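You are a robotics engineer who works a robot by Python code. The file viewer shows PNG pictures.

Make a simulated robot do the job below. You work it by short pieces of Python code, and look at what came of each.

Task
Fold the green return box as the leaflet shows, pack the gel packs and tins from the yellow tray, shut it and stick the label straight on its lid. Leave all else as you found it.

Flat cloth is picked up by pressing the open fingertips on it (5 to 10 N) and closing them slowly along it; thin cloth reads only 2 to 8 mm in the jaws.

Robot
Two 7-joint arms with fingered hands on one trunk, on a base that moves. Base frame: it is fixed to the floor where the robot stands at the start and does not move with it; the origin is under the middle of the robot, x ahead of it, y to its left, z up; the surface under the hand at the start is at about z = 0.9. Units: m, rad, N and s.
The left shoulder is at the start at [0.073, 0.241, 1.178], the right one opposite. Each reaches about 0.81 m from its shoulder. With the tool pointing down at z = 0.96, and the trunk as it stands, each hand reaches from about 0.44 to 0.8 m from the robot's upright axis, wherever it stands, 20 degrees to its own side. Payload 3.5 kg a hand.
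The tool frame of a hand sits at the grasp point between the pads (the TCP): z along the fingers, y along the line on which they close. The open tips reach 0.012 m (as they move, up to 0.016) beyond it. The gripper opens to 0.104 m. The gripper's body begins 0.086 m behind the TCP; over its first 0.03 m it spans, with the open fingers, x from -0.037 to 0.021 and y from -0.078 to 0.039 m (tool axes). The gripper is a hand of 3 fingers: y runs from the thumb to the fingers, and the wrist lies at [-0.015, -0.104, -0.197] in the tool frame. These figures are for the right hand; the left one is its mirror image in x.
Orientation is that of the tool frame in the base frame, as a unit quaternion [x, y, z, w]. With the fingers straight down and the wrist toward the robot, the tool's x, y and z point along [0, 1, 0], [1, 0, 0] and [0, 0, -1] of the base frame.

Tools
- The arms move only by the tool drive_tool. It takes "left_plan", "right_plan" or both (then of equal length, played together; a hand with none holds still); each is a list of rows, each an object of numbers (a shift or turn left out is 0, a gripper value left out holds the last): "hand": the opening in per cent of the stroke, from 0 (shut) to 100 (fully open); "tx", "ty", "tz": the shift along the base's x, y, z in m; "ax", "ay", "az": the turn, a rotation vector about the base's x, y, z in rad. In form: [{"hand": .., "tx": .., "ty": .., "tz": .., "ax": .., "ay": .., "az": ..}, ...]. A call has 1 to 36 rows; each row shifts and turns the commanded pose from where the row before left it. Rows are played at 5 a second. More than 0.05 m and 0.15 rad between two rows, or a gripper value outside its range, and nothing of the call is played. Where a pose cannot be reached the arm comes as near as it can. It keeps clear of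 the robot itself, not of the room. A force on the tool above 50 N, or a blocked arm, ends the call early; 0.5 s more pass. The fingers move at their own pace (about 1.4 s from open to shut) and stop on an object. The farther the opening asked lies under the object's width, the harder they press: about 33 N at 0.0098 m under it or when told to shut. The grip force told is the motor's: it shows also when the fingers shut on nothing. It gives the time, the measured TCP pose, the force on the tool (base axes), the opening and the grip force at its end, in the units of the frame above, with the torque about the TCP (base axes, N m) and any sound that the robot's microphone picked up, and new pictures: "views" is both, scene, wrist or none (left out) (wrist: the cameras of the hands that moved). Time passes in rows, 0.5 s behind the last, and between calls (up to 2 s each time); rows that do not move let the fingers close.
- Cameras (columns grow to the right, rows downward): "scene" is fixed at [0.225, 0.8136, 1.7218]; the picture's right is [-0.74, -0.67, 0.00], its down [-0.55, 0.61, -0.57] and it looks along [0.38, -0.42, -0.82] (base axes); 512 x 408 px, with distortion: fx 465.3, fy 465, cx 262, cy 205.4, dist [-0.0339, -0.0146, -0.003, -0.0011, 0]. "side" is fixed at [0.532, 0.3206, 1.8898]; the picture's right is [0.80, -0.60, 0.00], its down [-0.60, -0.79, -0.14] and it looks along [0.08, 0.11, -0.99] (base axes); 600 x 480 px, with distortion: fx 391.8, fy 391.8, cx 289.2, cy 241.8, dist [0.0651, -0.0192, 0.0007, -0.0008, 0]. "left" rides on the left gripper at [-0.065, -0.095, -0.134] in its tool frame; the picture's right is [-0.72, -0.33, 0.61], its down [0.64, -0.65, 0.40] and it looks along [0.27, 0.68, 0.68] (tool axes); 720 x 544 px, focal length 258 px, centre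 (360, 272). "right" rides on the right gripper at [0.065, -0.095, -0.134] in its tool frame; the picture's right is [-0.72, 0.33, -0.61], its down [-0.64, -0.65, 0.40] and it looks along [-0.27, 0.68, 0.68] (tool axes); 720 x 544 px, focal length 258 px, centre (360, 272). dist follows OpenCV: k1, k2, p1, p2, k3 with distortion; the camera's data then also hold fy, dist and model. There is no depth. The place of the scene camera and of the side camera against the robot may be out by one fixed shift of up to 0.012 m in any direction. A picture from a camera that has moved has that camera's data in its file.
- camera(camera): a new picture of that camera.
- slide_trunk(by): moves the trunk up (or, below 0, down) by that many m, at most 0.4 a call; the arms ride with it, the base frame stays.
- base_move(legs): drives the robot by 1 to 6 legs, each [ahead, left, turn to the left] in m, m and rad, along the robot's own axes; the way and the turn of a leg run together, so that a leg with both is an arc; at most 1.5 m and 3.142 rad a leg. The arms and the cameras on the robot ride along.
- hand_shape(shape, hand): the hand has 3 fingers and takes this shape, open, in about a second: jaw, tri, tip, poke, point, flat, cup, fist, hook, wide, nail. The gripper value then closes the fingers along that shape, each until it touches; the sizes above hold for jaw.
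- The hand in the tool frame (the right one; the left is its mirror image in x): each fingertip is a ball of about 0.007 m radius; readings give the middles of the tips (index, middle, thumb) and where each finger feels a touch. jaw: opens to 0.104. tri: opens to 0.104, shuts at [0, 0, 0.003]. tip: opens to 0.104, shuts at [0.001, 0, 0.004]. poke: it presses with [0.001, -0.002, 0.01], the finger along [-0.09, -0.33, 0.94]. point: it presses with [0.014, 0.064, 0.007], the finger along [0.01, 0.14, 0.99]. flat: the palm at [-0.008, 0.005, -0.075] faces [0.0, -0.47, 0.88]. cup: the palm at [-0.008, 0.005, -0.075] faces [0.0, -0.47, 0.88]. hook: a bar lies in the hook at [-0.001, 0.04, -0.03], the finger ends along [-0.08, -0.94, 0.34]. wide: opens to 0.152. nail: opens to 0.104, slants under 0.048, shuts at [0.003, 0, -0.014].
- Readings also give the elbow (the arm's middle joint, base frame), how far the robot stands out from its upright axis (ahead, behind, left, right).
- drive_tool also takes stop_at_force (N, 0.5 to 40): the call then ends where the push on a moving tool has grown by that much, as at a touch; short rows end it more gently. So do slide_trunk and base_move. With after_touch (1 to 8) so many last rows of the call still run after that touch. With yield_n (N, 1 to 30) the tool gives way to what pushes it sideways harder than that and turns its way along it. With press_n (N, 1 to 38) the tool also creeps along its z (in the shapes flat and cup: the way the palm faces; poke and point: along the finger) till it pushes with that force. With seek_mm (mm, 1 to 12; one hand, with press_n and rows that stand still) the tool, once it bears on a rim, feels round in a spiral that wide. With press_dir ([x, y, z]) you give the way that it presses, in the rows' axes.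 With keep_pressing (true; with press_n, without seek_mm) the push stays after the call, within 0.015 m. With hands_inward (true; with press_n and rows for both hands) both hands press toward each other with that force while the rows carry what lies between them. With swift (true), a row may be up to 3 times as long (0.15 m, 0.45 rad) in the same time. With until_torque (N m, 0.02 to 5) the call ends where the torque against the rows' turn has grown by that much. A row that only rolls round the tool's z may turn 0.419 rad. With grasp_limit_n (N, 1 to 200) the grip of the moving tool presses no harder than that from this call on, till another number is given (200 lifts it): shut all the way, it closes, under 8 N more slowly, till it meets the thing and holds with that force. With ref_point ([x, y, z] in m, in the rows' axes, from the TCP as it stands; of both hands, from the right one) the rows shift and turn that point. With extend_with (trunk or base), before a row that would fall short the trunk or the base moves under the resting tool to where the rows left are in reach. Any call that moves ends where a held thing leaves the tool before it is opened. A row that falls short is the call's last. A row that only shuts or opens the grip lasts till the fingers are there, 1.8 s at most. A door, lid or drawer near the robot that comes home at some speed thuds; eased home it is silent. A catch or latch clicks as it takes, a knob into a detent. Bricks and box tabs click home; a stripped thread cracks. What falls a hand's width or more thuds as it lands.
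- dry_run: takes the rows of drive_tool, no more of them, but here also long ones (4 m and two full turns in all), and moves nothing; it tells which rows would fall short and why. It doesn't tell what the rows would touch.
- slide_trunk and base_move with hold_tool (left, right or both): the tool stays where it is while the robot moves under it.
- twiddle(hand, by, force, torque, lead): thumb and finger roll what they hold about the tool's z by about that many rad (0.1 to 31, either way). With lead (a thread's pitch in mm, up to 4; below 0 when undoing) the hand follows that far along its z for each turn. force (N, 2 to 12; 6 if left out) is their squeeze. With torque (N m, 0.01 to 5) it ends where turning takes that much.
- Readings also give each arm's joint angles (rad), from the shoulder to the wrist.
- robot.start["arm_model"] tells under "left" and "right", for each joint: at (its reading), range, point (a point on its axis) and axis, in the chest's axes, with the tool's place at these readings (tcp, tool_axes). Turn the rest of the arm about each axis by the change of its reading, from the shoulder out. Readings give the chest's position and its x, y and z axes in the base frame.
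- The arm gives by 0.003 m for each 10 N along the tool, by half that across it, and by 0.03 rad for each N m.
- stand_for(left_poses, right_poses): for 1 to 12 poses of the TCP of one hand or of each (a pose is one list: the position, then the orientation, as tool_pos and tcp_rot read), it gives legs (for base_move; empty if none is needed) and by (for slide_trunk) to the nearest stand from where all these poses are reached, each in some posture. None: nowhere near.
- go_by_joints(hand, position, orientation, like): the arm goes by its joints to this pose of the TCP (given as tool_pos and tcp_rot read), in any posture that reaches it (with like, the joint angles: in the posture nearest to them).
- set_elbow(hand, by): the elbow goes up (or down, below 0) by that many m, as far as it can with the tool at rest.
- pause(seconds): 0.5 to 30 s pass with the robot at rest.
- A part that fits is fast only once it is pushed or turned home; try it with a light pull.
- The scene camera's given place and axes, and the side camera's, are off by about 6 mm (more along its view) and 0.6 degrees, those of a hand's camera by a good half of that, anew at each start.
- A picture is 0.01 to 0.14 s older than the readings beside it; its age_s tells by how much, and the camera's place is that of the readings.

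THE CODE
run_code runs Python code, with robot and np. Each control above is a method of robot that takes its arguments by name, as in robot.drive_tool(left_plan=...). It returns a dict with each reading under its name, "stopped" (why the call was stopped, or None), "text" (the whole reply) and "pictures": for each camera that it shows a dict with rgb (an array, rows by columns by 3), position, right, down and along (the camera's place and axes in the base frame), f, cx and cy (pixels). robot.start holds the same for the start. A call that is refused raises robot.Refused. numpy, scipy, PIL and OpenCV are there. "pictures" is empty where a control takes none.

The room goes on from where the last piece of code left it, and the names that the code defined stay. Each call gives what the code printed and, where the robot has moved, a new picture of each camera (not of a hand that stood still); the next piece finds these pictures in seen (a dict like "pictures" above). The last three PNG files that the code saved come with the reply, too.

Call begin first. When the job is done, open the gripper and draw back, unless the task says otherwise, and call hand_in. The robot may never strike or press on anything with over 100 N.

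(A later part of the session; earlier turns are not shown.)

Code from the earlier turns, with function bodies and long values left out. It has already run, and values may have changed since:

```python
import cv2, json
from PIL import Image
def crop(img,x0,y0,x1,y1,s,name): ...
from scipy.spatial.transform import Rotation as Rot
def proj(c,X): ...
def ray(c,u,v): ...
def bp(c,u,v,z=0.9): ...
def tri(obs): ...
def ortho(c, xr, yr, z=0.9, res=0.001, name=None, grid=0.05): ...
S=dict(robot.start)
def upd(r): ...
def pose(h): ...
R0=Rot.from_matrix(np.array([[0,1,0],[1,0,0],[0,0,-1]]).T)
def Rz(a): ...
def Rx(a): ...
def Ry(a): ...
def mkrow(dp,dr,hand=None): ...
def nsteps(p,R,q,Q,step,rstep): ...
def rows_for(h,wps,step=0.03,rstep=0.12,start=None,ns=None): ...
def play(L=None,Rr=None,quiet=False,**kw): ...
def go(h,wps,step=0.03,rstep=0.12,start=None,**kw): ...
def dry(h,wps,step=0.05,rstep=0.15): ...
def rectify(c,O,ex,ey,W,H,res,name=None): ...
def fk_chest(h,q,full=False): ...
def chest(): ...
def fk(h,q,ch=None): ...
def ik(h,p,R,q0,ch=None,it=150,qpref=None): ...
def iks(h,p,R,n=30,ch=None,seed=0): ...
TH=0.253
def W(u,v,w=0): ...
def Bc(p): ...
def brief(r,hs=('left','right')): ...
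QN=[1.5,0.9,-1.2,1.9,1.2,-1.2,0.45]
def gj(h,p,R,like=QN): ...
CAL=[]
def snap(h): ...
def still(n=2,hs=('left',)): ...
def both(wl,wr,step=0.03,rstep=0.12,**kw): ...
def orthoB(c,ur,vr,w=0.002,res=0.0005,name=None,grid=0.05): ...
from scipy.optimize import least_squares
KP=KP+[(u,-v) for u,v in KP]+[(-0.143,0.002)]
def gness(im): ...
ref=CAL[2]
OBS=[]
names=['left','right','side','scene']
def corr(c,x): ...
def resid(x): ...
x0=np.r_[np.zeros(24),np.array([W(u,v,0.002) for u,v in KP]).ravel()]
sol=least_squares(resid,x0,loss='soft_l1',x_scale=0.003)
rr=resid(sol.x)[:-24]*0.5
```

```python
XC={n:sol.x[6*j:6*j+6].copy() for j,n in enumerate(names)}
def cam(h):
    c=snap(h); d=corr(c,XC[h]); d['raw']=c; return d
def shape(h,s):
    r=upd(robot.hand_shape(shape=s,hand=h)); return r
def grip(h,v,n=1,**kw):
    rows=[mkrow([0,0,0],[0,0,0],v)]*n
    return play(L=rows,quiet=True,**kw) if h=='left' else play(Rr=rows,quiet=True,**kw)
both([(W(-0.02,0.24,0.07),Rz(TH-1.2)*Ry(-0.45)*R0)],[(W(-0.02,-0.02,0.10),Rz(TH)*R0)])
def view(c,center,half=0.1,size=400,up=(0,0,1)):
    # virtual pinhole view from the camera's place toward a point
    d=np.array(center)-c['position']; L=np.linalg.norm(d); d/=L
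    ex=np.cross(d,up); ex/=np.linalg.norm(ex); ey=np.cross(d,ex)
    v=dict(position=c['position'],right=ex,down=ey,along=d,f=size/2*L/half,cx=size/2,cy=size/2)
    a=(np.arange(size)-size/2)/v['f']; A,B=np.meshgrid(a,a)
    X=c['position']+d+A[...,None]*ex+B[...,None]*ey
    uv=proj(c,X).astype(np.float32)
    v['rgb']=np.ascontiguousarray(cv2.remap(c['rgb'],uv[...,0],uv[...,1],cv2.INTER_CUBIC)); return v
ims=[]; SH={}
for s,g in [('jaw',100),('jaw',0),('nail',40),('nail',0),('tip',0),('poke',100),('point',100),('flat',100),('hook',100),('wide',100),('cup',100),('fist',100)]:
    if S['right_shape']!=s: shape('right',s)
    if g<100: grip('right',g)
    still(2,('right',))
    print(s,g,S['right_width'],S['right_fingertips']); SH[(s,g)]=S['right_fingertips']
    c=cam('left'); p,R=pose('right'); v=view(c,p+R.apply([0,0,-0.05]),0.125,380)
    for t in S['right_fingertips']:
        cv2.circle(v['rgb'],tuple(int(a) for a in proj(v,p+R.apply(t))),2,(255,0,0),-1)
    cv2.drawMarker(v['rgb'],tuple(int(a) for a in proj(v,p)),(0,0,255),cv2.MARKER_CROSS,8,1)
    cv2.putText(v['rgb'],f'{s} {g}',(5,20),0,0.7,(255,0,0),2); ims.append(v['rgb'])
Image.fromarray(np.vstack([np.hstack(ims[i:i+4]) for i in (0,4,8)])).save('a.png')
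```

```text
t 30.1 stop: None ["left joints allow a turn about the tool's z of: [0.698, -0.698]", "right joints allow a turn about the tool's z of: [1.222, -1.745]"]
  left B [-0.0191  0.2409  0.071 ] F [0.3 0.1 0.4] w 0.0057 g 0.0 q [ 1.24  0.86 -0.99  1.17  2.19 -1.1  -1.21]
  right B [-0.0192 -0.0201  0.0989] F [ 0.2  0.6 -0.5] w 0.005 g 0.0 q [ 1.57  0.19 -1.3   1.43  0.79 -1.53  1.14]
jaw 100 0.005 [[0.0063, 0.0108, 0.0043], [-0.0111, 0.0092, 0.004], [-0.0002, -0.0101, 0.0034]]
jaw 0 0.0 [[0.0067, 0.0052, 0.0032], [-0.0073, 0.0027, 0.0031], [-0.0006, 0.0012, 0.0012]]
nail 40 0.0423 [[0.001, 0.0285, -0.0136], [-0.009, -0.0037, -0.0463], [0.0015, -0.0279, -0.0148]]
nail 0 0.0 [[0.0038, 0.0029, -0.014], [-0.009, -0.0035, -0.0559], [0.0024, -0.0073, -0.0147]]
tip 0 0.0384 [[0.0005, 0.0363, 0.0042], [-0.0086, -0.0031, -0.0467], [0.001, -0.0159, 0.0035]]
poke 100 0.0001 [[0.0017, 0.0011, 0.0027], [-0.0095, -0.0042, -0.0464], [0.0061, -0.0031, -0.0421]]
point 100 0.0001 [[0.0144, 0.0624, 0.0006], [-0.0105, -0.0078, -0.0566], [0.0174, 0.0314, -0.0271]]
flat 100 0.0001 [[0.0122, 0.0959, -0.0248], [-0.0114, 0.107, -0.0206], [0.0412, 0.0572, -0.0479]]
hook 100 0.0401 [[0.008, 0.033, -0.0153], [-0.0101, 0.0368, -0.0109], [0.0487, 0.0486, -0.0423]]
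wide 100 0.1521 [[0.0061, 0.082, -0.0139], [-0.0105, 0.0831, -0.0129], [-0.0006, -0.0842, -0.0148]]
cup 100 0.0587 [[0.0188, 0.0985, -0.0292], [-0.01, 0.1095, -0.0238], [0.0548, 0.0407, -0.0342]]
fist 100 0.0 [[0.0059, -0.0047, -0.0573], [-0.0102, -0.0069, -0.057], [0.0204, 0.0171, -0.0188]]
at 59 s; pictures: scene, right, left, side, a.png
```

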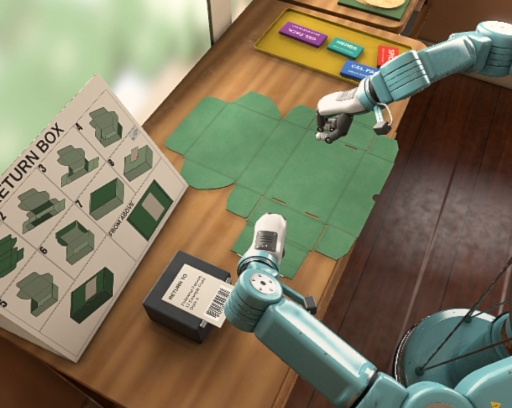

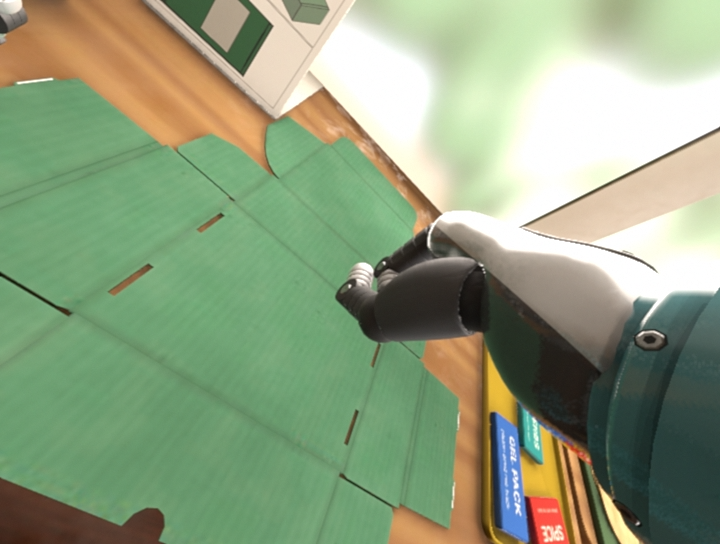

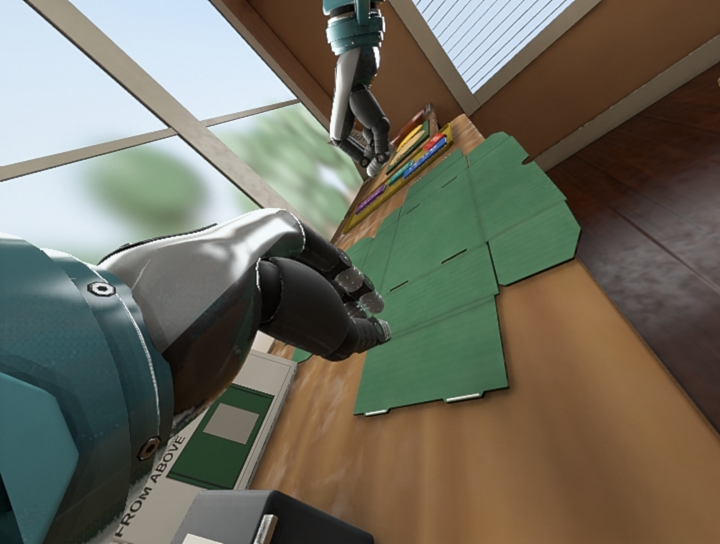

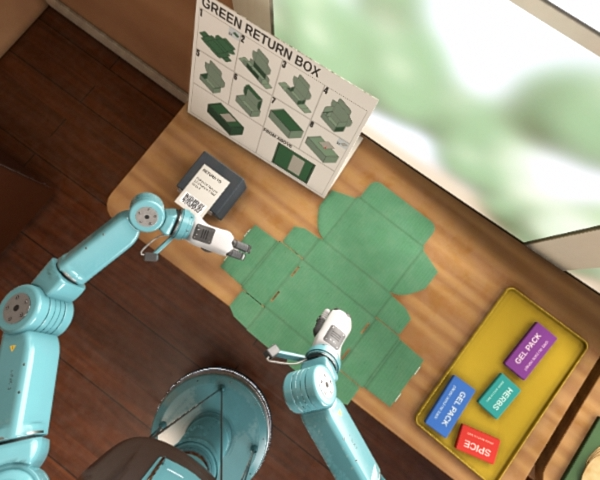

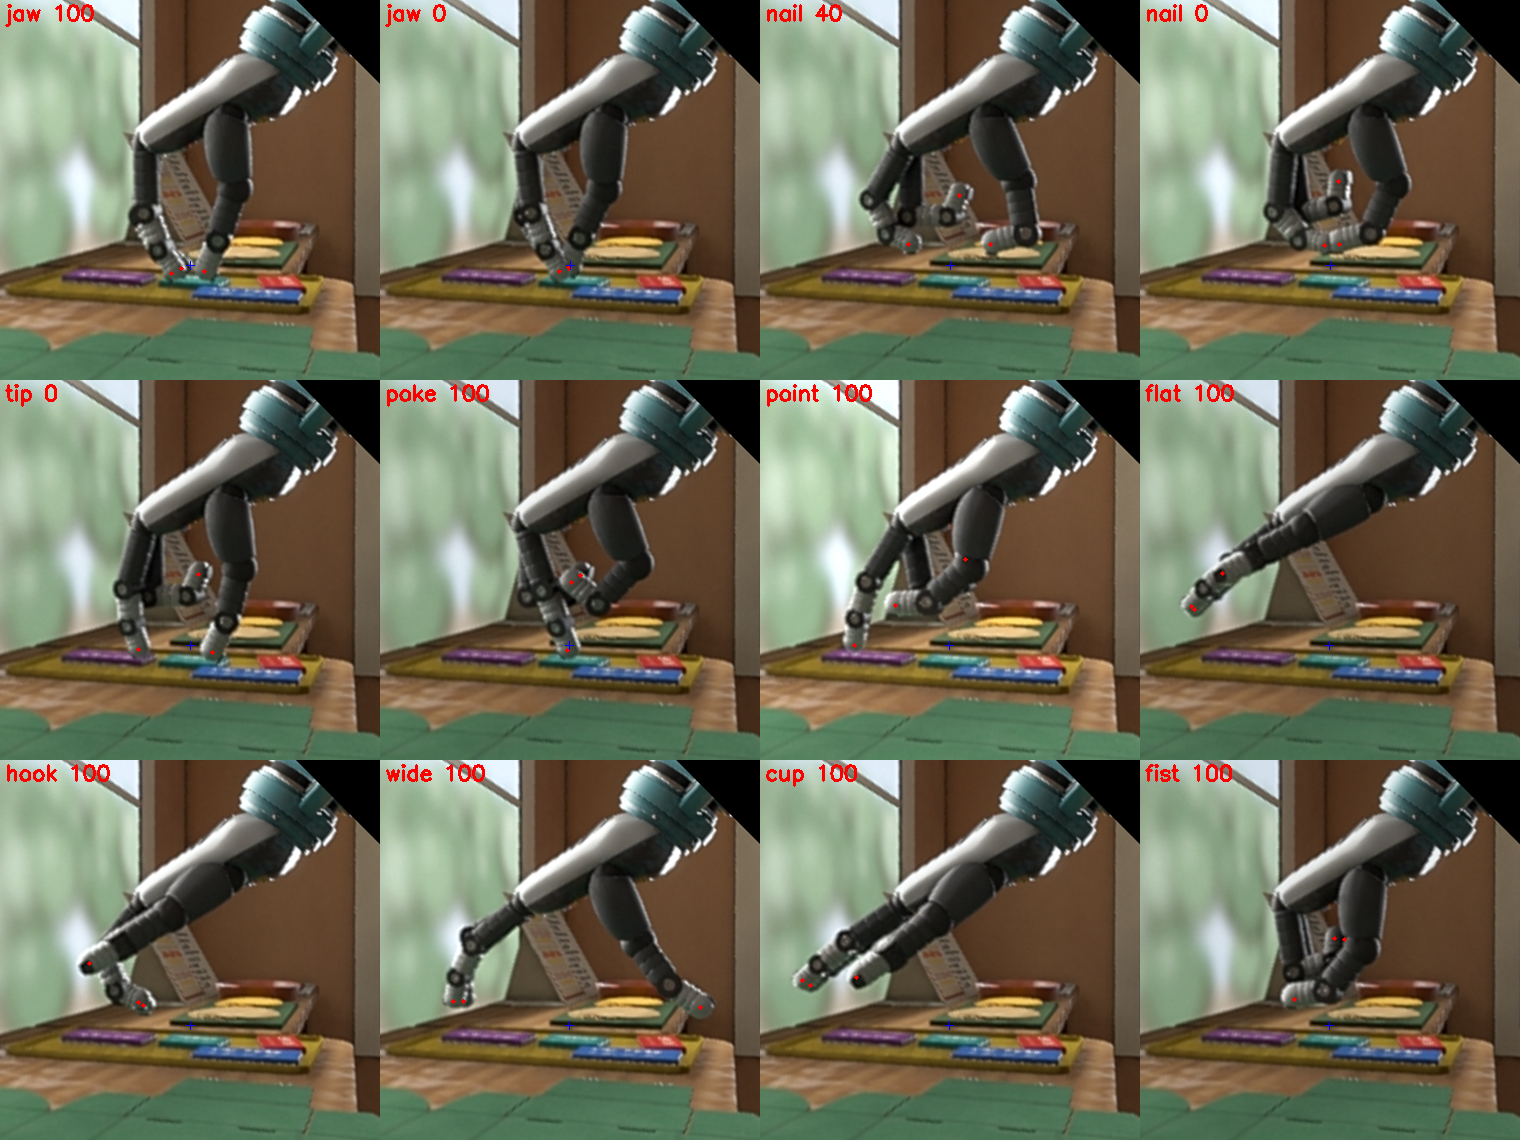

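```python
shape('right','poke'); shape('left','point')
def T(yaw=0,tilt=0,roll=0):
    # yaw: heading of the hand in the box frame; tilt>0: fingers swing forward; roll about heading axis
    return Rz(TH+yaw)*Rx(roll)*Ry(-tilt)*R0
def tip(h,i=0):
    p,R=pose(h); return p+R.apply(S[h+'_fingertips'][i])
def tips(h): return np.array([Bc(tip(h,i)) for i in range(3)])
def at(h,uvw,R,i=0,off=None):
    o=np.array(S[h+'_fingertips'][i]) if off is None else np.array(off)
    return (W(*uvw)-R.apply(o),R)
both([(W(-0.10,0.2,0.10),T(-0.7,0.3))],[at('right',(0.03,-0.05,0.025),T(1.0,0.2))])
r=go('right',[at('right',(0.03,-0.05,0.004),T(1.0,0.2))],step=0.001,stop_at_force=2)
print(tips('right')); print(r['text'])
```

```text
t 64.0 stop: None ["left joints allow a turn about the tool's z of: [3.142, -2.618]", "right joints allow a turn about the tool's z of: [2.269, -0.524]"]
  left B [-0.1012  0.1986  0.099 ] F [ 0.2  0.7 -0.6] w 0.0 g 0.0 q [ 1.39  1.2  -1.25  2.07  1.28 -0.7   0.24]
  right B [ 0.0318 -0.0526  0.0286] F [-0.6  0.2  0. ] w 0.0 g 0.0 q [ 1.38  0.35 -1.18  1.08  1.52 -0.86 -0.48]
t 68.1 stop: stopped in row 18 (right hand): the force on the tool changed by as much as was asked; the commanded pose now lies on the row's line, as far along as the tool got ["right joints allow a turn about the tool's z of: [2.269, -0.524]", "stopped in row 18 (right hand): the force on the tool changed by as much as was asked; the commanded pose now lies on the row's line, as far along as the tool got"]
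  right B [ 0.0319 -0.0524  0.0129] F [-0.5  0.2  1.4] w 0.0 g 0.1 q [ 1.36  0.34 -1.19  1.06  1.51 -0.84 -0.49]
[[ 0.0307 -0.0494  0.0098]
 [ 0.0335 -0.067   0.0584]
 [ 0.0217 -0.0576  0.0525]]
time: 68.1
left_tool_pos: [0.4324, 0.4069, 0.9987]
left_tcp_rot: [0.837, 0.525, 0.078, 0.129]
left_force: [0.2, 0.2, -0.9]
left_wrist_torque: [0.01, -0.01, 0.01]
left_width: 0.0
left_grasp_force: 0.2
left_shape: point
left_fingertips: [[-0.0145, 0.0638, -0.0001], [0.0094, -0.0068, -0.0579], [-0.0179, 0.0305, -0.0268]]
left_joint angles: [1.386, 1.194, -1.255, 2.066, 1.285, -0.698, 0.232]
left_elbow: [0.051, 0.6245, 1.143]
right_tool_pos: [0.624, 0.1973, 0.9129]
right_tcp_rot: [0.158, 0.983, 0.097, 0.017]
right_force: [-0.5, 0.1, 1.4]
right_wrist_torque: [0.01, 0.0, -0.01]
right_width: 0.0
right_grasp_force: 0.1
right_shape: poke
right_fingertips: [[0.0026, 0.0012, 0.0034], [-0.0094, -0.0023, -0.0468], [0.0056, -0.002, -0.0408]]
right_touch: [[0.0051, 0.0043, 0.0113], -, -]
right_joint angles: [1.358, 0.344, -1.187, 1.061, 1.508, -0.841, -0.492]
right_elbow: [0.3957, -0.1427, 1.0859]
right joints allow a turn about the tool's z of: [2.269, -0.524]
trunk travel left (down, up): [-0.275, 0.479]
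robot x, y, heading: [-0.0223, 0.0764, 0.251]
stands out: [0.691, 0.24, 0.58, 0.393]
chest position: [0.0316, 0.0909, 1.1816]
chest axes: [[0.9579, 0.2462, -0.148], [-0.2489, 0.9685, 0.0], [0.1433, 0.0368, 0.989]]
stopped in row 18 (right hand): the force on the tool changed by as much as was asked; the commanded pose now lies on the row's line, as far along as the tool got
at 68 s; pictures: scene, right, left, side
```

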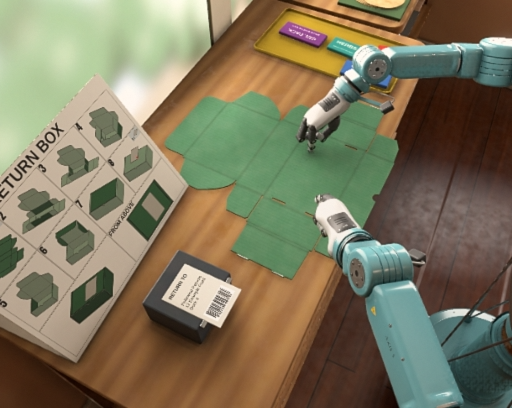

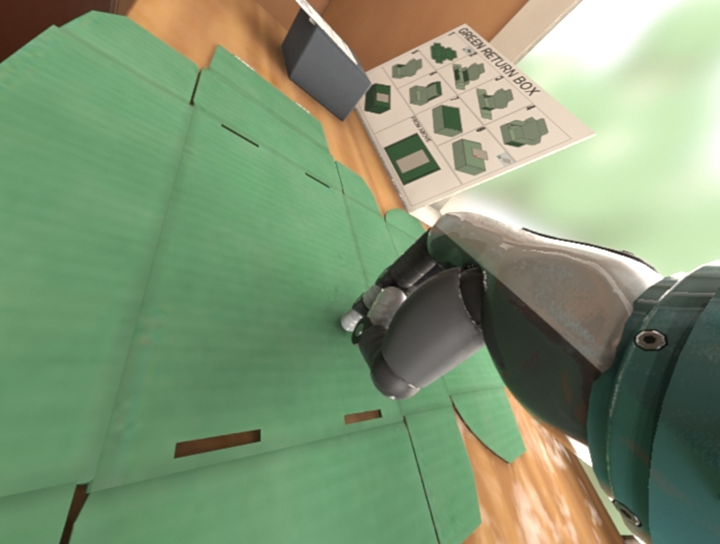

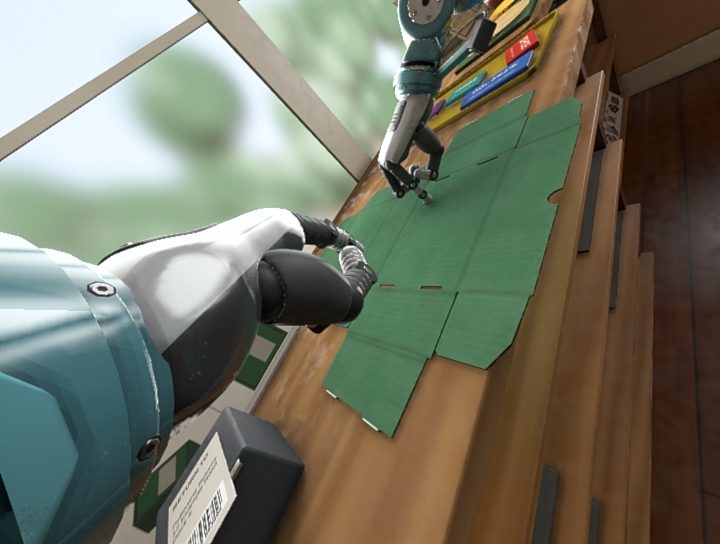

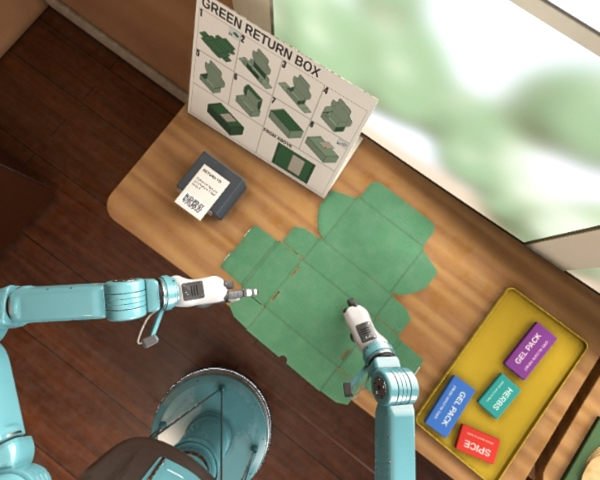

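```python
def resid2(x):
    r=resid(x); X=x[24:].reshape(-1,3)
    return np.r_[r,(X[:,2]-0.903)/0.0004]
sol=least_squares(resid2,sol.x,loss='soft_l1',x_scale=0.003)
print(sol.x[:24].reshape(4,6)); rr=resid(sol.x)[:-24]*0.5; print(np.median(abs(rr)))
XC={n:sol.x[6*j:6*j+6].copy() for j,n in enumerate(names)}
X=sol.x[24:].reshape(-1,3)
mid=(X[:12]+X[12:24])/2; d=X[:12]-X[12:24]
print([round(float(np.arctan2(-a[0],a[1])),4) for a in d])
CC=[corr(c,XC[c['name']]) for c in CAL]
BO=np.r_[(X[0]+X[1]+X[12]+X[13])[:2]/4,0.9]; TH=0.2535
print(BO)
a=orthoB(CC[4],(-0.16,0.37),(-0.28,0.28),w=0.003,grid=0.02); b=orthoB(CC[5],(-0.16,0.37),(-0.28,0.28),w=0.003,grid=0.02)
Image.fromarray(np.hstack([a[:,:560],b[:,560:]])).save('a.png')
a=orthoB(CC[6],(-0.16,0.37),(-0.28,0.28),w=0.003,grid=0.02); b=orthoB(CC[7],(-0.16,0.37),(-0.28,0.28),w=0.003,grid=0.02)
Image.fromarray(np.hstack([a[:,:560],b[:,560:]])).save('b.png')
```

```text
[[-0.0031 -0.0008 -0.0025 -0.0052  0.0024  0.0039]
 [-0.0022 -0.0039  0.0001 -0.0068  0.0019 -0.0052]
 [ 0.0003  0.0015  0.0135 -0.0024  0.008  -0.0024]
 [ 0.0031 -0.0006  0.0073  0.0014  0.0044 -0.0092]]
0.17640567553182507
[0.2595, 0.2487, 0.2545, 0.2551, 0.2527, 0.2582, 0.2557, 0.2594, 0.2628, 0.2542, 0.256, 0.258]
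[0.5806 0.2333 0.9   ]
at 68 s; pictures: a.png, b.png
```

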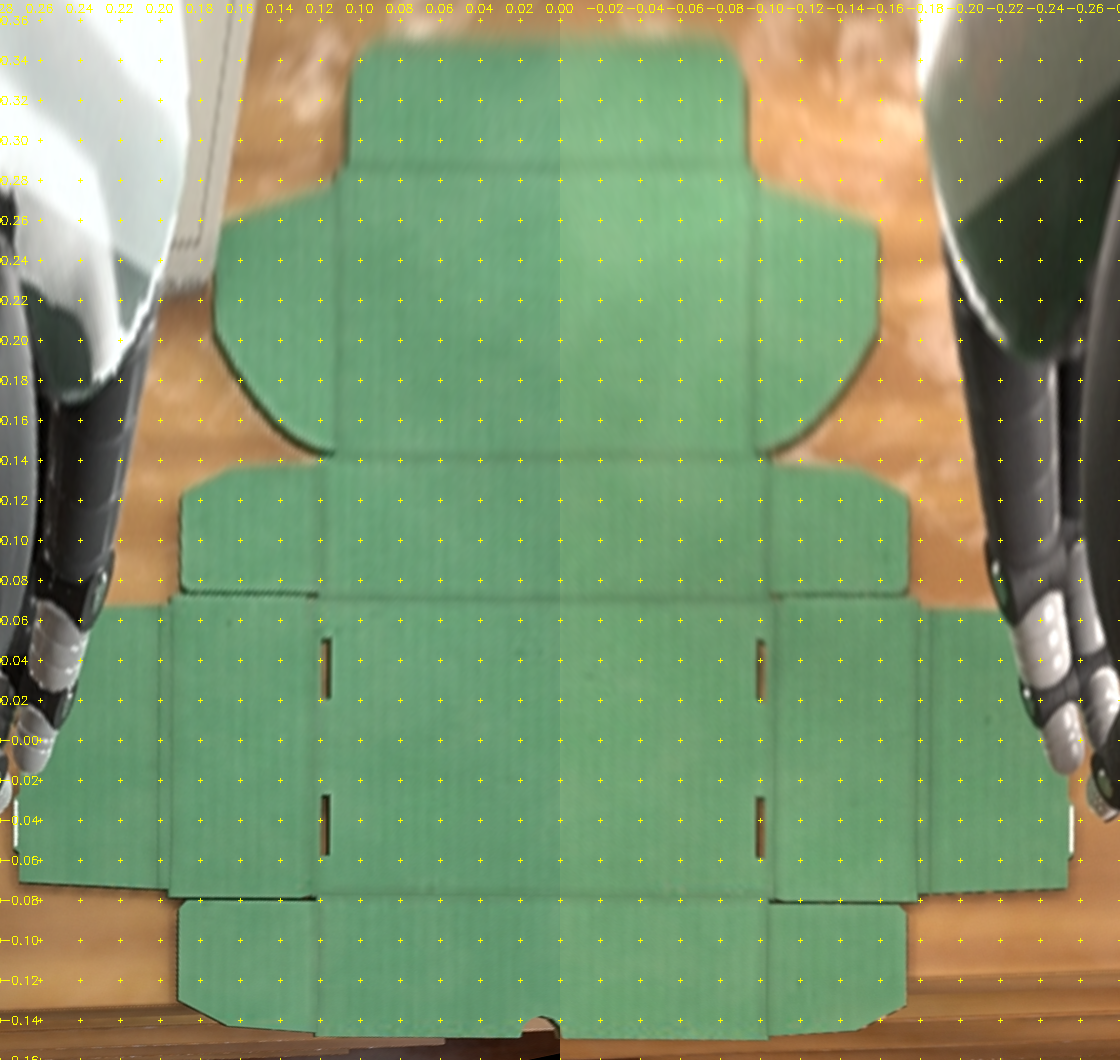

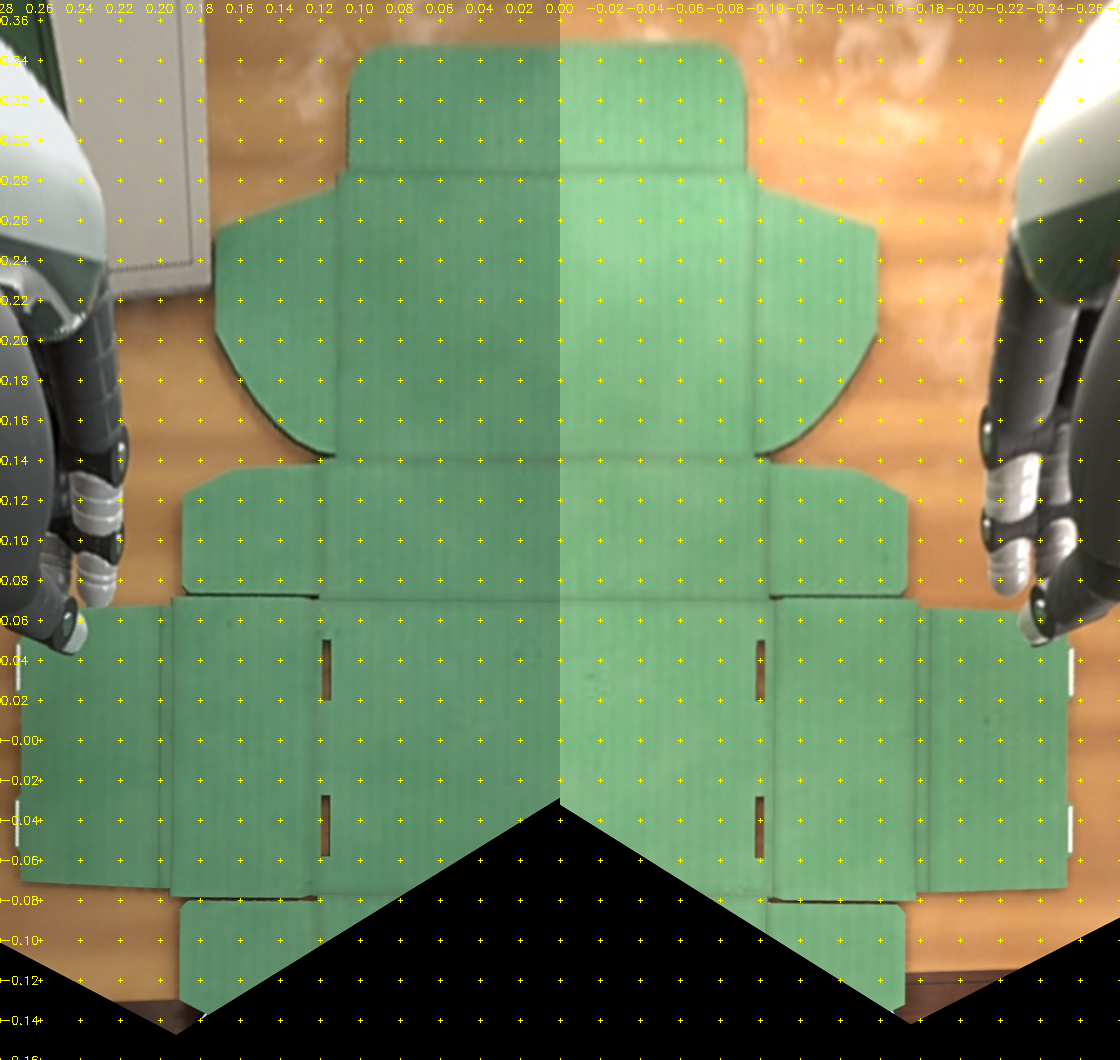

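```python
BO=W(-0.0036,0.0085,0); TH=0.249
BO0=BO.copy(); TH0=TH
FU,FV,HW=0.0738,0.1145,0.0713; WV=0.1115; LV=0.105; LL=0.1445; TK=0.064
U1=FU+HW; U2=U1+LL; V1=0.186; V2=0.1925; V3=0.2615
PAN={}  # name: parent, hinge point, hinge axis (positive = fold up), polygon
PAN['floor']=(None,None,None,[(-FU,-FV),(FU,-FV),(FU,FV),(-FU,FV)])
PAN['front']=('floor',(-FU,0),(0,1),[(-FU,-WV),(-U1,-WV),(-U1,WV),(-FU,WV)])
PAN['back']=('floor',(FU,0),(0,-1),[(FU,-WV),(U1,-WV),(U1,WV),(FU,WV)])
PAN['lid']=('back',(U1,0),(0,-1),[(U1,-LV),(U2,-LV),(U2,LV),(U1,LV)])
PAN['tuck']=('lid',(U2,0),(0,-1),[(U2,-0.0995),(U2+0.045,-0.099),(U2+0.058,-0.094),(U2+TK,-0.081),(U2+TK,0.081),(U2+0.058,0.094),(U2+0.045,0.099),(U2,0.0995)])
for s,n in ((1,'L'),(-1,'R')):
    for t,m,par in ((-1,'f','front'),(1,'b','back')):
        PAN['e'+m+n]=(par,(0,s*WV),(s,0),[(t*a,s*b) for a,b in [(0.077,WV),(0.077,0.177),(0.081,0.181),(0.128,0.181),(0.140,0.157),(0.1425,WV)]])
    PAN['side'+n]=('floor',(0,s*FV),(s,0),[(-0.075,s*FV),(-0.075,s*V1),(0.075,s*V1),(0.075,s*FV)])
    PAN['sp'+n]=('side'+n,(0,s*V1),(s,0),[(-0.0715,s*V1),(-0.0715,s*V2),(0.0715,s*V2),(0.0715,s*V1)])
    PAN['in'+n]=('sp'+n,(0,s*V2),(s,0),[(-0.071,s*V2),(-0.068,s*V3),(0.068,s*V3),(0.071,s*V2)])
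    PAN['wing'+n]=('lid',(0,s*LV),(s,0),[(U1+a,s*(LV+b)) for a,b in [(0.002,0),(0.006,0.014),(0.019,0.031),(0.040,0.047),(0.063,0.06),(0.116,0.06),(0.136,0)]])
ANG={k:0. for k in PAN if k!='floor'}   # degrees
BP=dict(u=0.,v=0.,yaw=0.,w=0.,rx=0.,ry=0.)  # box pose in frame B
def xf(name,ang=None,bp_=None):
    ang=ang or ANG; b=bp_ or BP
    if name=='floor':
        R=(Rz(TH+b['yaw'])*Rx(b.get('rx',0))*Ry(b.get('ry',0))).as_matrix(); return R,W(b['u'],b['v'],0.0015+b.get('w',0))
    par,hp,ax,_=PAN[name]; R,t=xf(par,ang,b)
    H=Rot.from_rotvec(np.r_[ax,0]*np.radians(ang[name])).as_matrix(); hp=np.r_[hp,0]
    return R@H, R@(hp-H@hp)+t
def pt(name,u,v,n=0.,ang=None,bp_=None):
    R,t=xf(name,ang,bp_); return R@np.array([u,v,n])+t
def poly(name,ang=None,bp_=None,n=0.):
    R,t=xf(name,ang,bp_); return np.array([(a,b,n) for a,b in PAN[name][3]])@R.T+t
def overlay(v,ang=None,bp_=None,col=(255,0,0),only=None):
    im=v['rgb'].copy()
    for k in (only or PAN):
        P_=poly(k,ang,bp_); Pn=np.vstack([np.linspace(P_[i],P_[(i+1)%len(P_)],6) for i in range(len(P_))])
        uv=proj(v,Pn)
        if (uv<-5000).any(): continue
        cv2.polylines(im,[np.round(uv*8).astype(np.int32)],True,col,1,cv2.LINE_AA,3)
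    return im
LAST={}
def look(cams=('left','right','side','scene'),center=(0.03,0,0.04),half=0.25,size=700,ov=True,name='a.png',fresh=True,only=None):
    ims=[]
    for h in cams:
        if fresh or h not in LAST: LAST[h]=cam(h)
        c=LAST[h]
        v=view(c,W(*center),half if h in('side','scene') else min(half,1.1*np.linalg.norm(W(*center)-c['position'])),size,up=Rz(TH).apply([1,0,0]) if h=='side' else (0,0,1))
        LAST['v'+h]=v
        im=overlay(v,only=only) if ov else v['rgb'].copy(); cv2.putText(im,h,(5,20),0,0.7,(255,255,0),2); ims.append(im)
    if len(ims)==4: out=np.vstack([np.hstack(ims[:2]),np.hstack(ims[2:])])
    else: out=np.hstack(ims)
    Image.fromarray(out).save(name)
look(half=0.32)
```

```text
at 68 s; pictures: a.png
```

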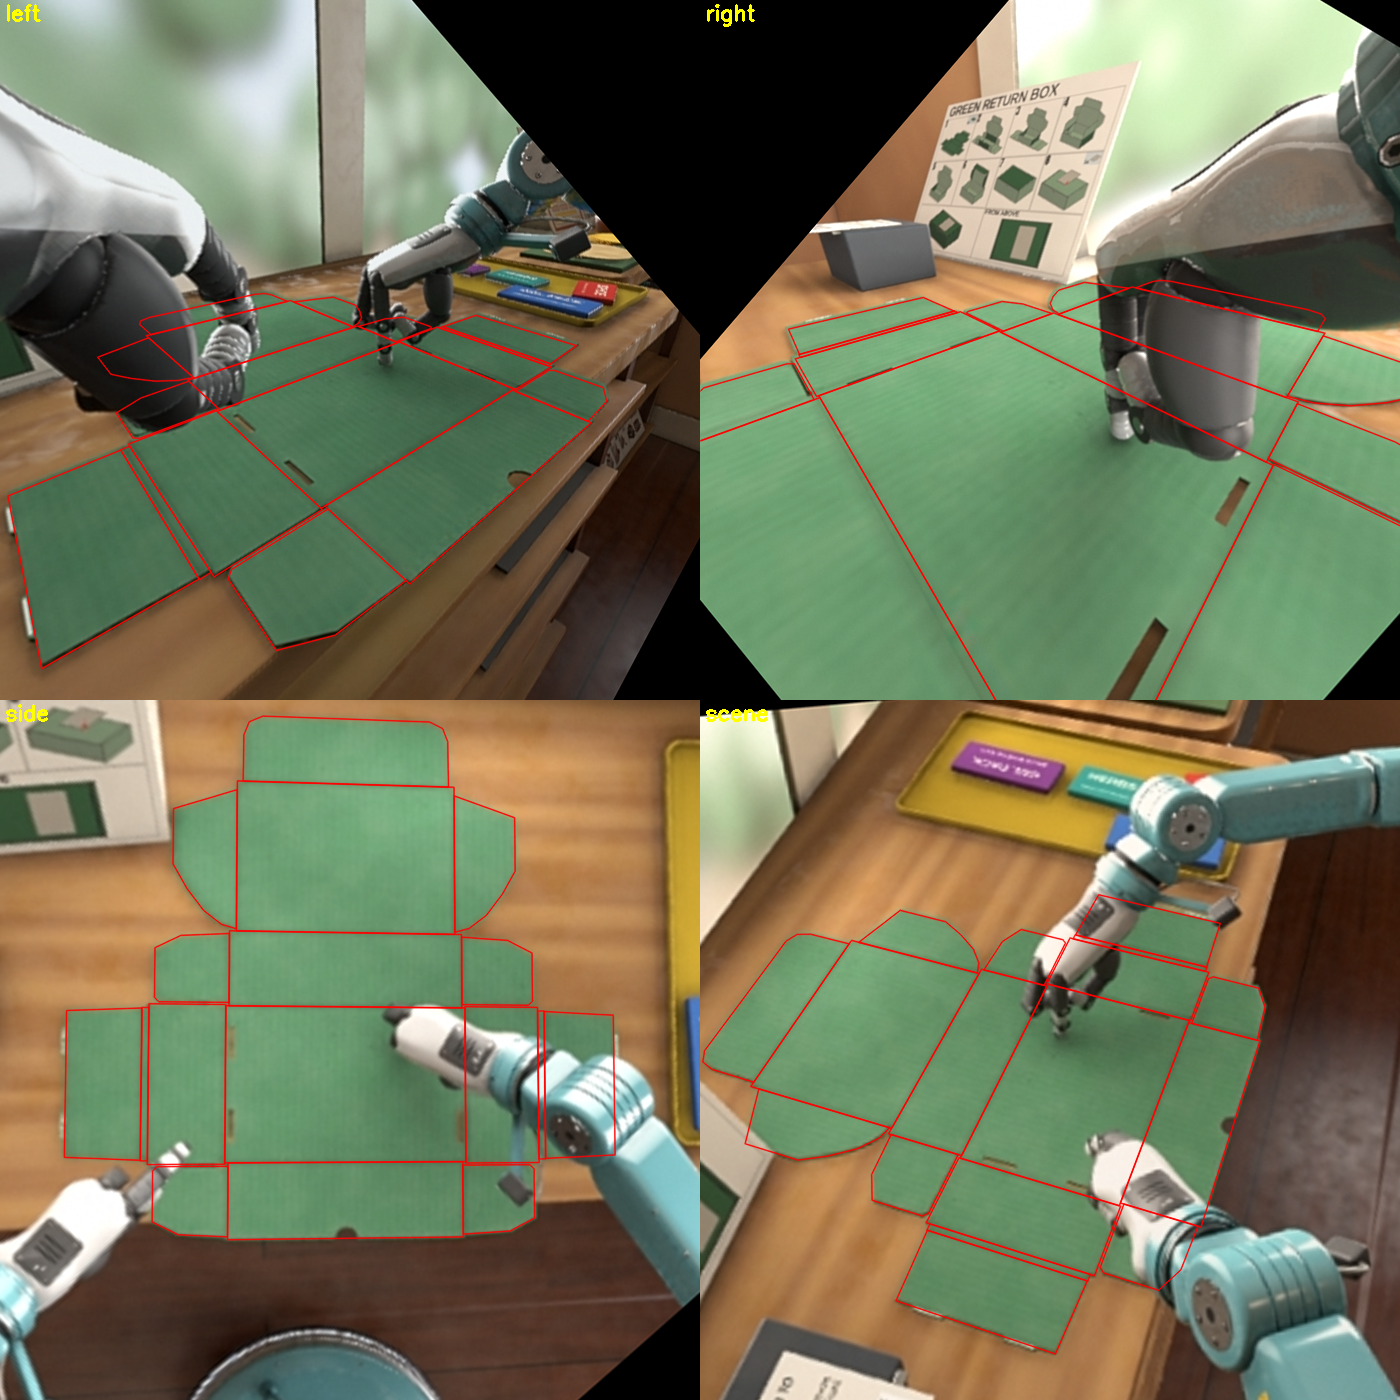

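```python
def hold(h,n=6,rows=3,**kw):
    z=[mkrow([0,0,0],[0,0,0])]*rows
    a=dict(press_n=n,keep_pressing=True,press_dir=[0,0,-1]); a.update(kw)
    return play(L=z,**a) if h=='left' else play(Rr=z,**a)
def brief(r,hs=('left','right')):
    ex=[l for l in r['text'].split('\n') if not any(l.startswith(k) for k in ('time','left_','right_','trunk travel','robot x','stands out','chest','left joints allow','right joints allow','stopped'))]
    print('t',r.get('time'),'stop:',(r.get('stopped') or '')[:110],ex if ex else '')
    for h in hs:
        p,R=pose(h)
        tl=[l.split(': ',1)[1] for l in r['text'].split('\n') if l.startswith(h+'_touch')]
        print(' ',h,'tcp',Bc(p),'tip',Bc(tip(h)),'F',Rz(-TH).apply(r[h+'_force']).round(1),'w',r[h+'_width'],'g',r[h+'_grasp_force'],'q',np.round(r[h+'_joint angles'],1),'touch' if tl else '',tl[0] if tl else '')
hold('right',7)
def farc(phi,r=0.062,d=0.0085,v=0.05):
    f=np.radians(phi); return (-FU-r*np.cos(f)-d*np.sin(f),v,0.0015+r*np.sin(f)-d*np.cos(f))
RL=T(-0.7,0.9)
go('left',[at('left',(-0.18,0.05,0.06),RL),at('left',(-0.18,0.05,-0.02),RL)])
go('left',[at('left',(-0.138,0.05,-0.02),RL)],step=0.01,stop_at_force=4)
go('left',[at('left',farc(a),RL) for a in (0,10,20,30)],step=0.01,stop_at_force=6)
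r=upd(robot.pause(seconds=1.5)); brief(r)
ANG['front']=35; look()
```

```text
t 68.8 stop:  
  right tcp [ 0.0372 -0.0533  0.012 ] tip [ 0.0355 -0.051   0.0088] F [0.6 1.  7.6] w 0.0 g 0.1 q [ 1.4  0.3 -1.2  1.1  1.5 -0.8 -0.5] touch [[0.0049, 0.0026, 0.011], -, -]
t 71.1 stop:  
  left tcp [-0.2007  0.0862 -0.0719] tip [-0.1798  0.0498 -0.0218] F [-0.5 -0.5  0. ] w 0.0 g 0.1 q [-0.1  0.6 -0.4  2.  -0.7  0.1  1.1]  
t 73.3 stop:  
  left tcp [-0.1587  0.0877 -0.0682] tip [-0.1376  0.0511 -0.0182] F [-0.2  0.1 -0.4] w 0.0 g 0.1 q [ 0.   0.6 -0.5  1.9 -0.7  0.1  1.1]  
t 75.5 stop:  
  left tcp [-0.1524  0.0863 -0.0241] tip [-0.1313  0.0508  0.0256] F [-2.3  1.6 -2.6] w 0.096 g 0.1 q [ 0.1  0.7 -0.6  2.  -0.6 -0.1  1.2] touch [[-0.0107, 0.0657, -0.0216], -, -]
t 77.0 stop:  
  left tcp [-0.1525  0.0865 -0.0241] tip [-0.1314  0.0507  0.0252] F [-1.4  1.1 -2.6] w 0.0 g 0.1 q [ 0.1  0.7 -0.6  2.  -0.6 -0.1  1.2] touch [[-0.0107, 0.0662, -0.0208], -, -]
  right tcp [ 0.0366 -0.0539  0.0167] tip [ 0.0269 -0.0597  0.0169] F [-1.   0.2  8.3] w 0.0 g 0.0 q [ 1.4  0.3 -1.2  1.1  1.5 -0.8 -0.5] touch [[0.007, -0.0091, 0.0067], -, -]
at 77 s; pictures: scene, right, left, side, a.png
```

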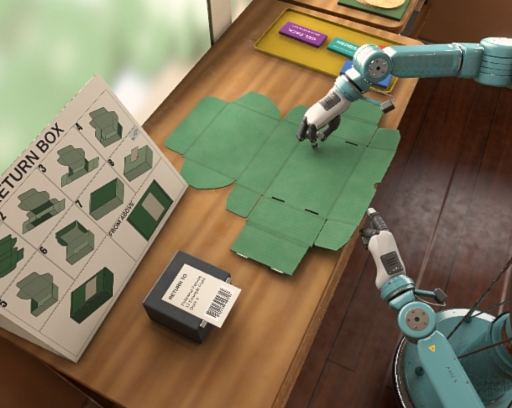

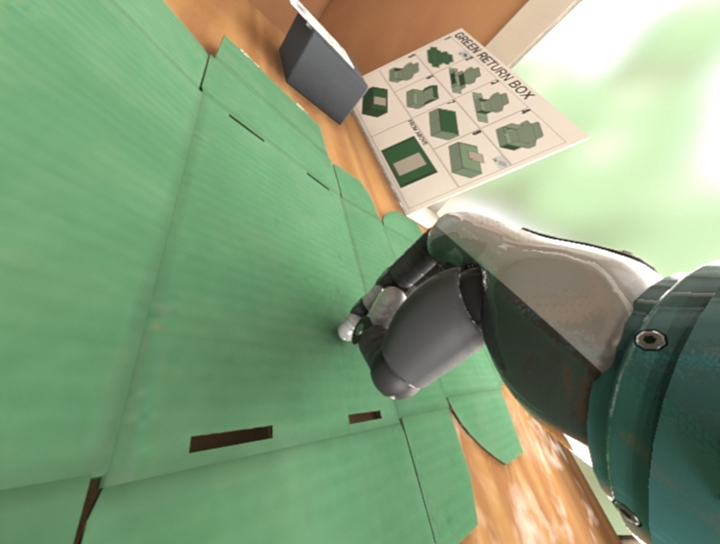

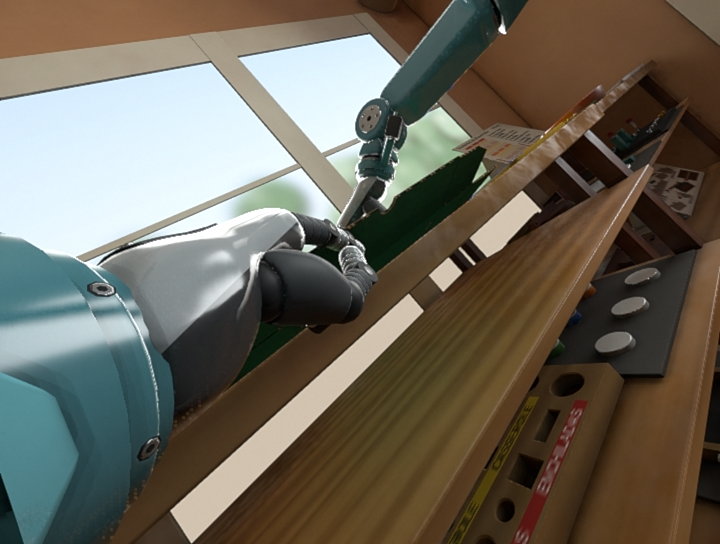

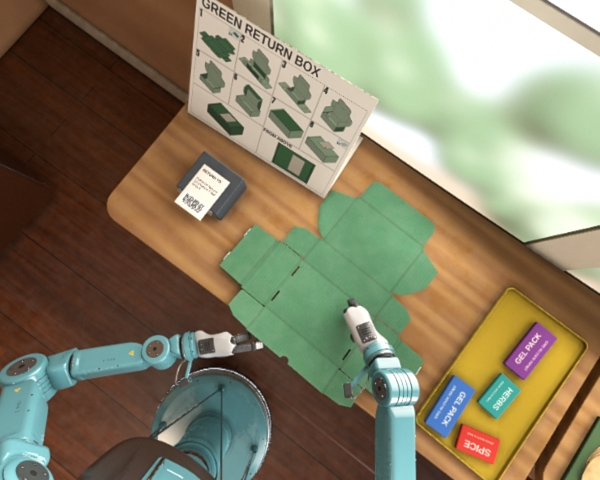

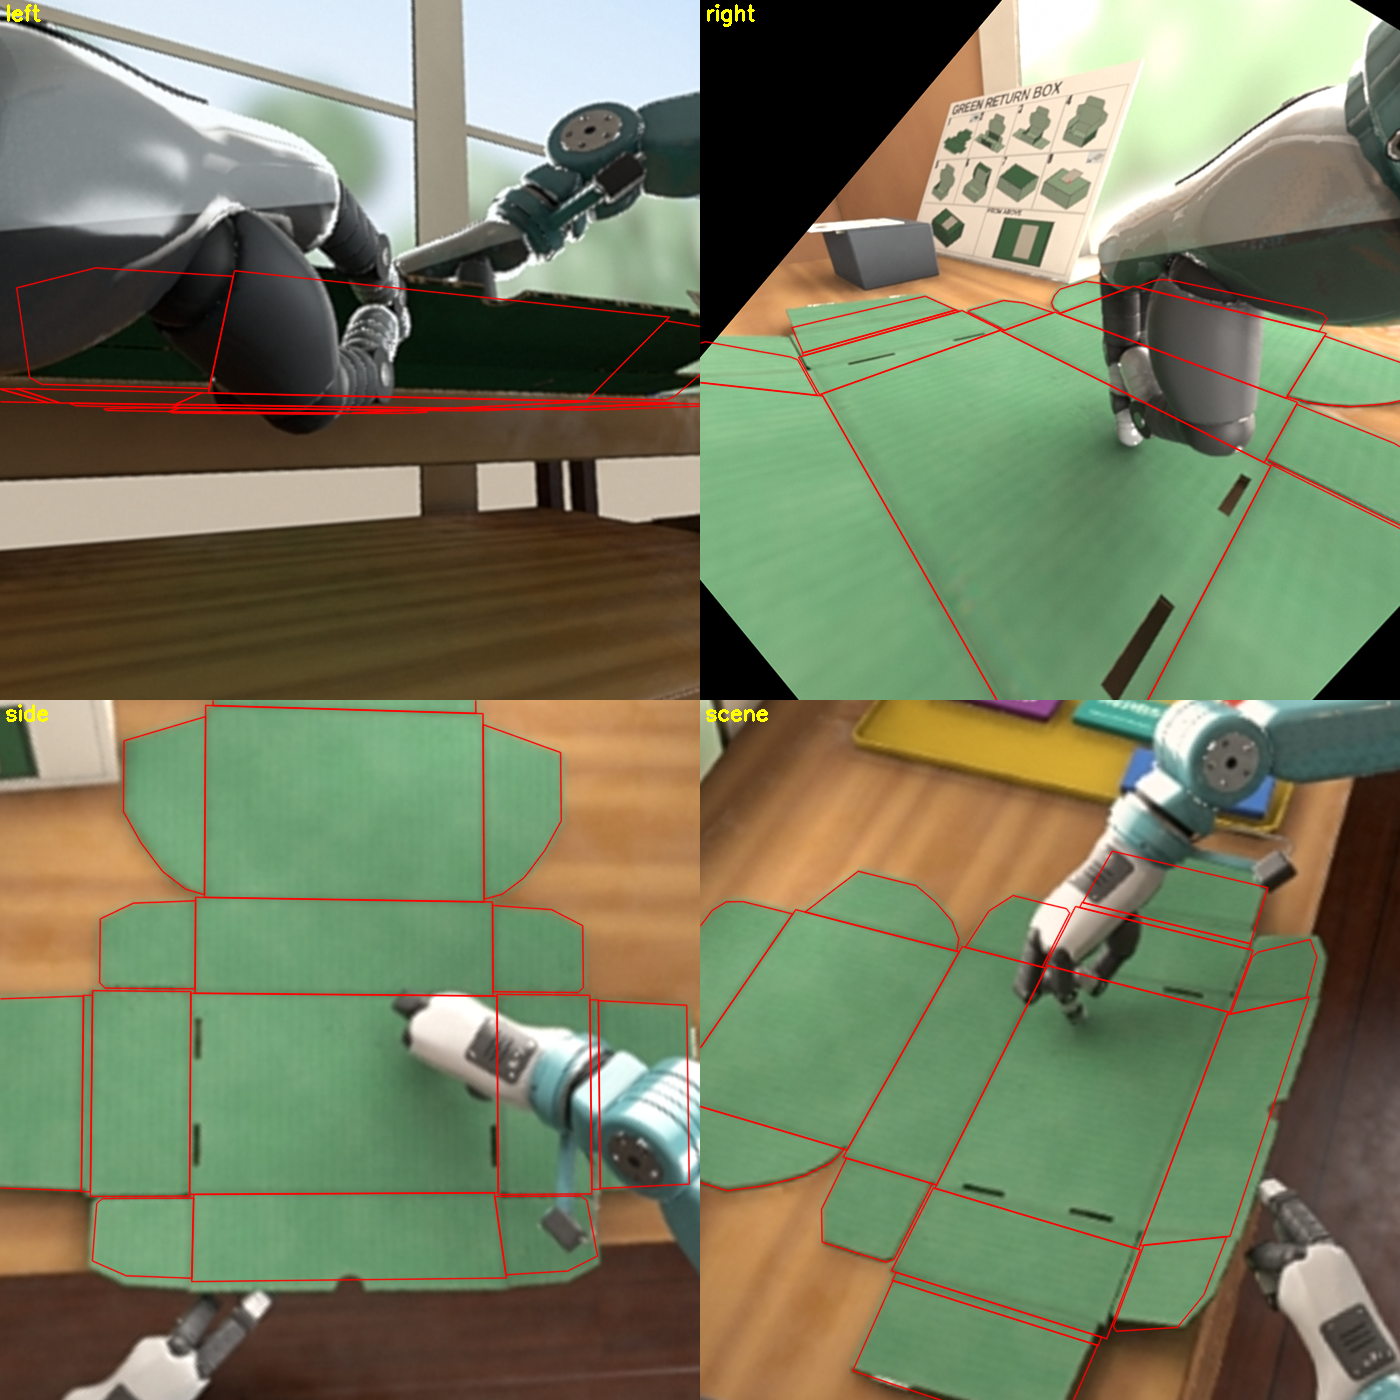

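```python
go('left',[at('left',farc(10),RL),at('left',(-0.14,0.05,-0.012),RL)],step=0.01)
p,R=pose('right'); go('right',[(p+[0,0,0.04],R)])
shape('right','jaw'); grip('right',0,2); still(2,('right',))
print(S['right_fingertips'])
ANG['front']=0
look()
```

```text
t 79.2 stop:  
  left tcp [-0.1602  0.0841 -0.0622] tip [-0.1396  0.0481 -0.0128] F [-0.7 -0.  -0.1] w 0.0959 g 0.0 q [ 0.   0.6 -0.5  1.9 -0.7  0.1  1.1]  
t 80.1 stop:  
  right tcp [ 0.0364 -0.0536  0.0473] tip [ 0.0346 -0.0516  0.044 ] F [0.6 0.7 0.6] w 0.0 g 0.2 q [ 1.4  0.4 -1.2  1.1  1.5 -0.9 -0.4]  
[[0.0067, 0.0021, 0.0034], [-0.0111, -0.0004, 0.0014], [-0.0004, -0.0006, 0.0013]]
at 86 s; pictures: scene, right, left, side, a.png
```

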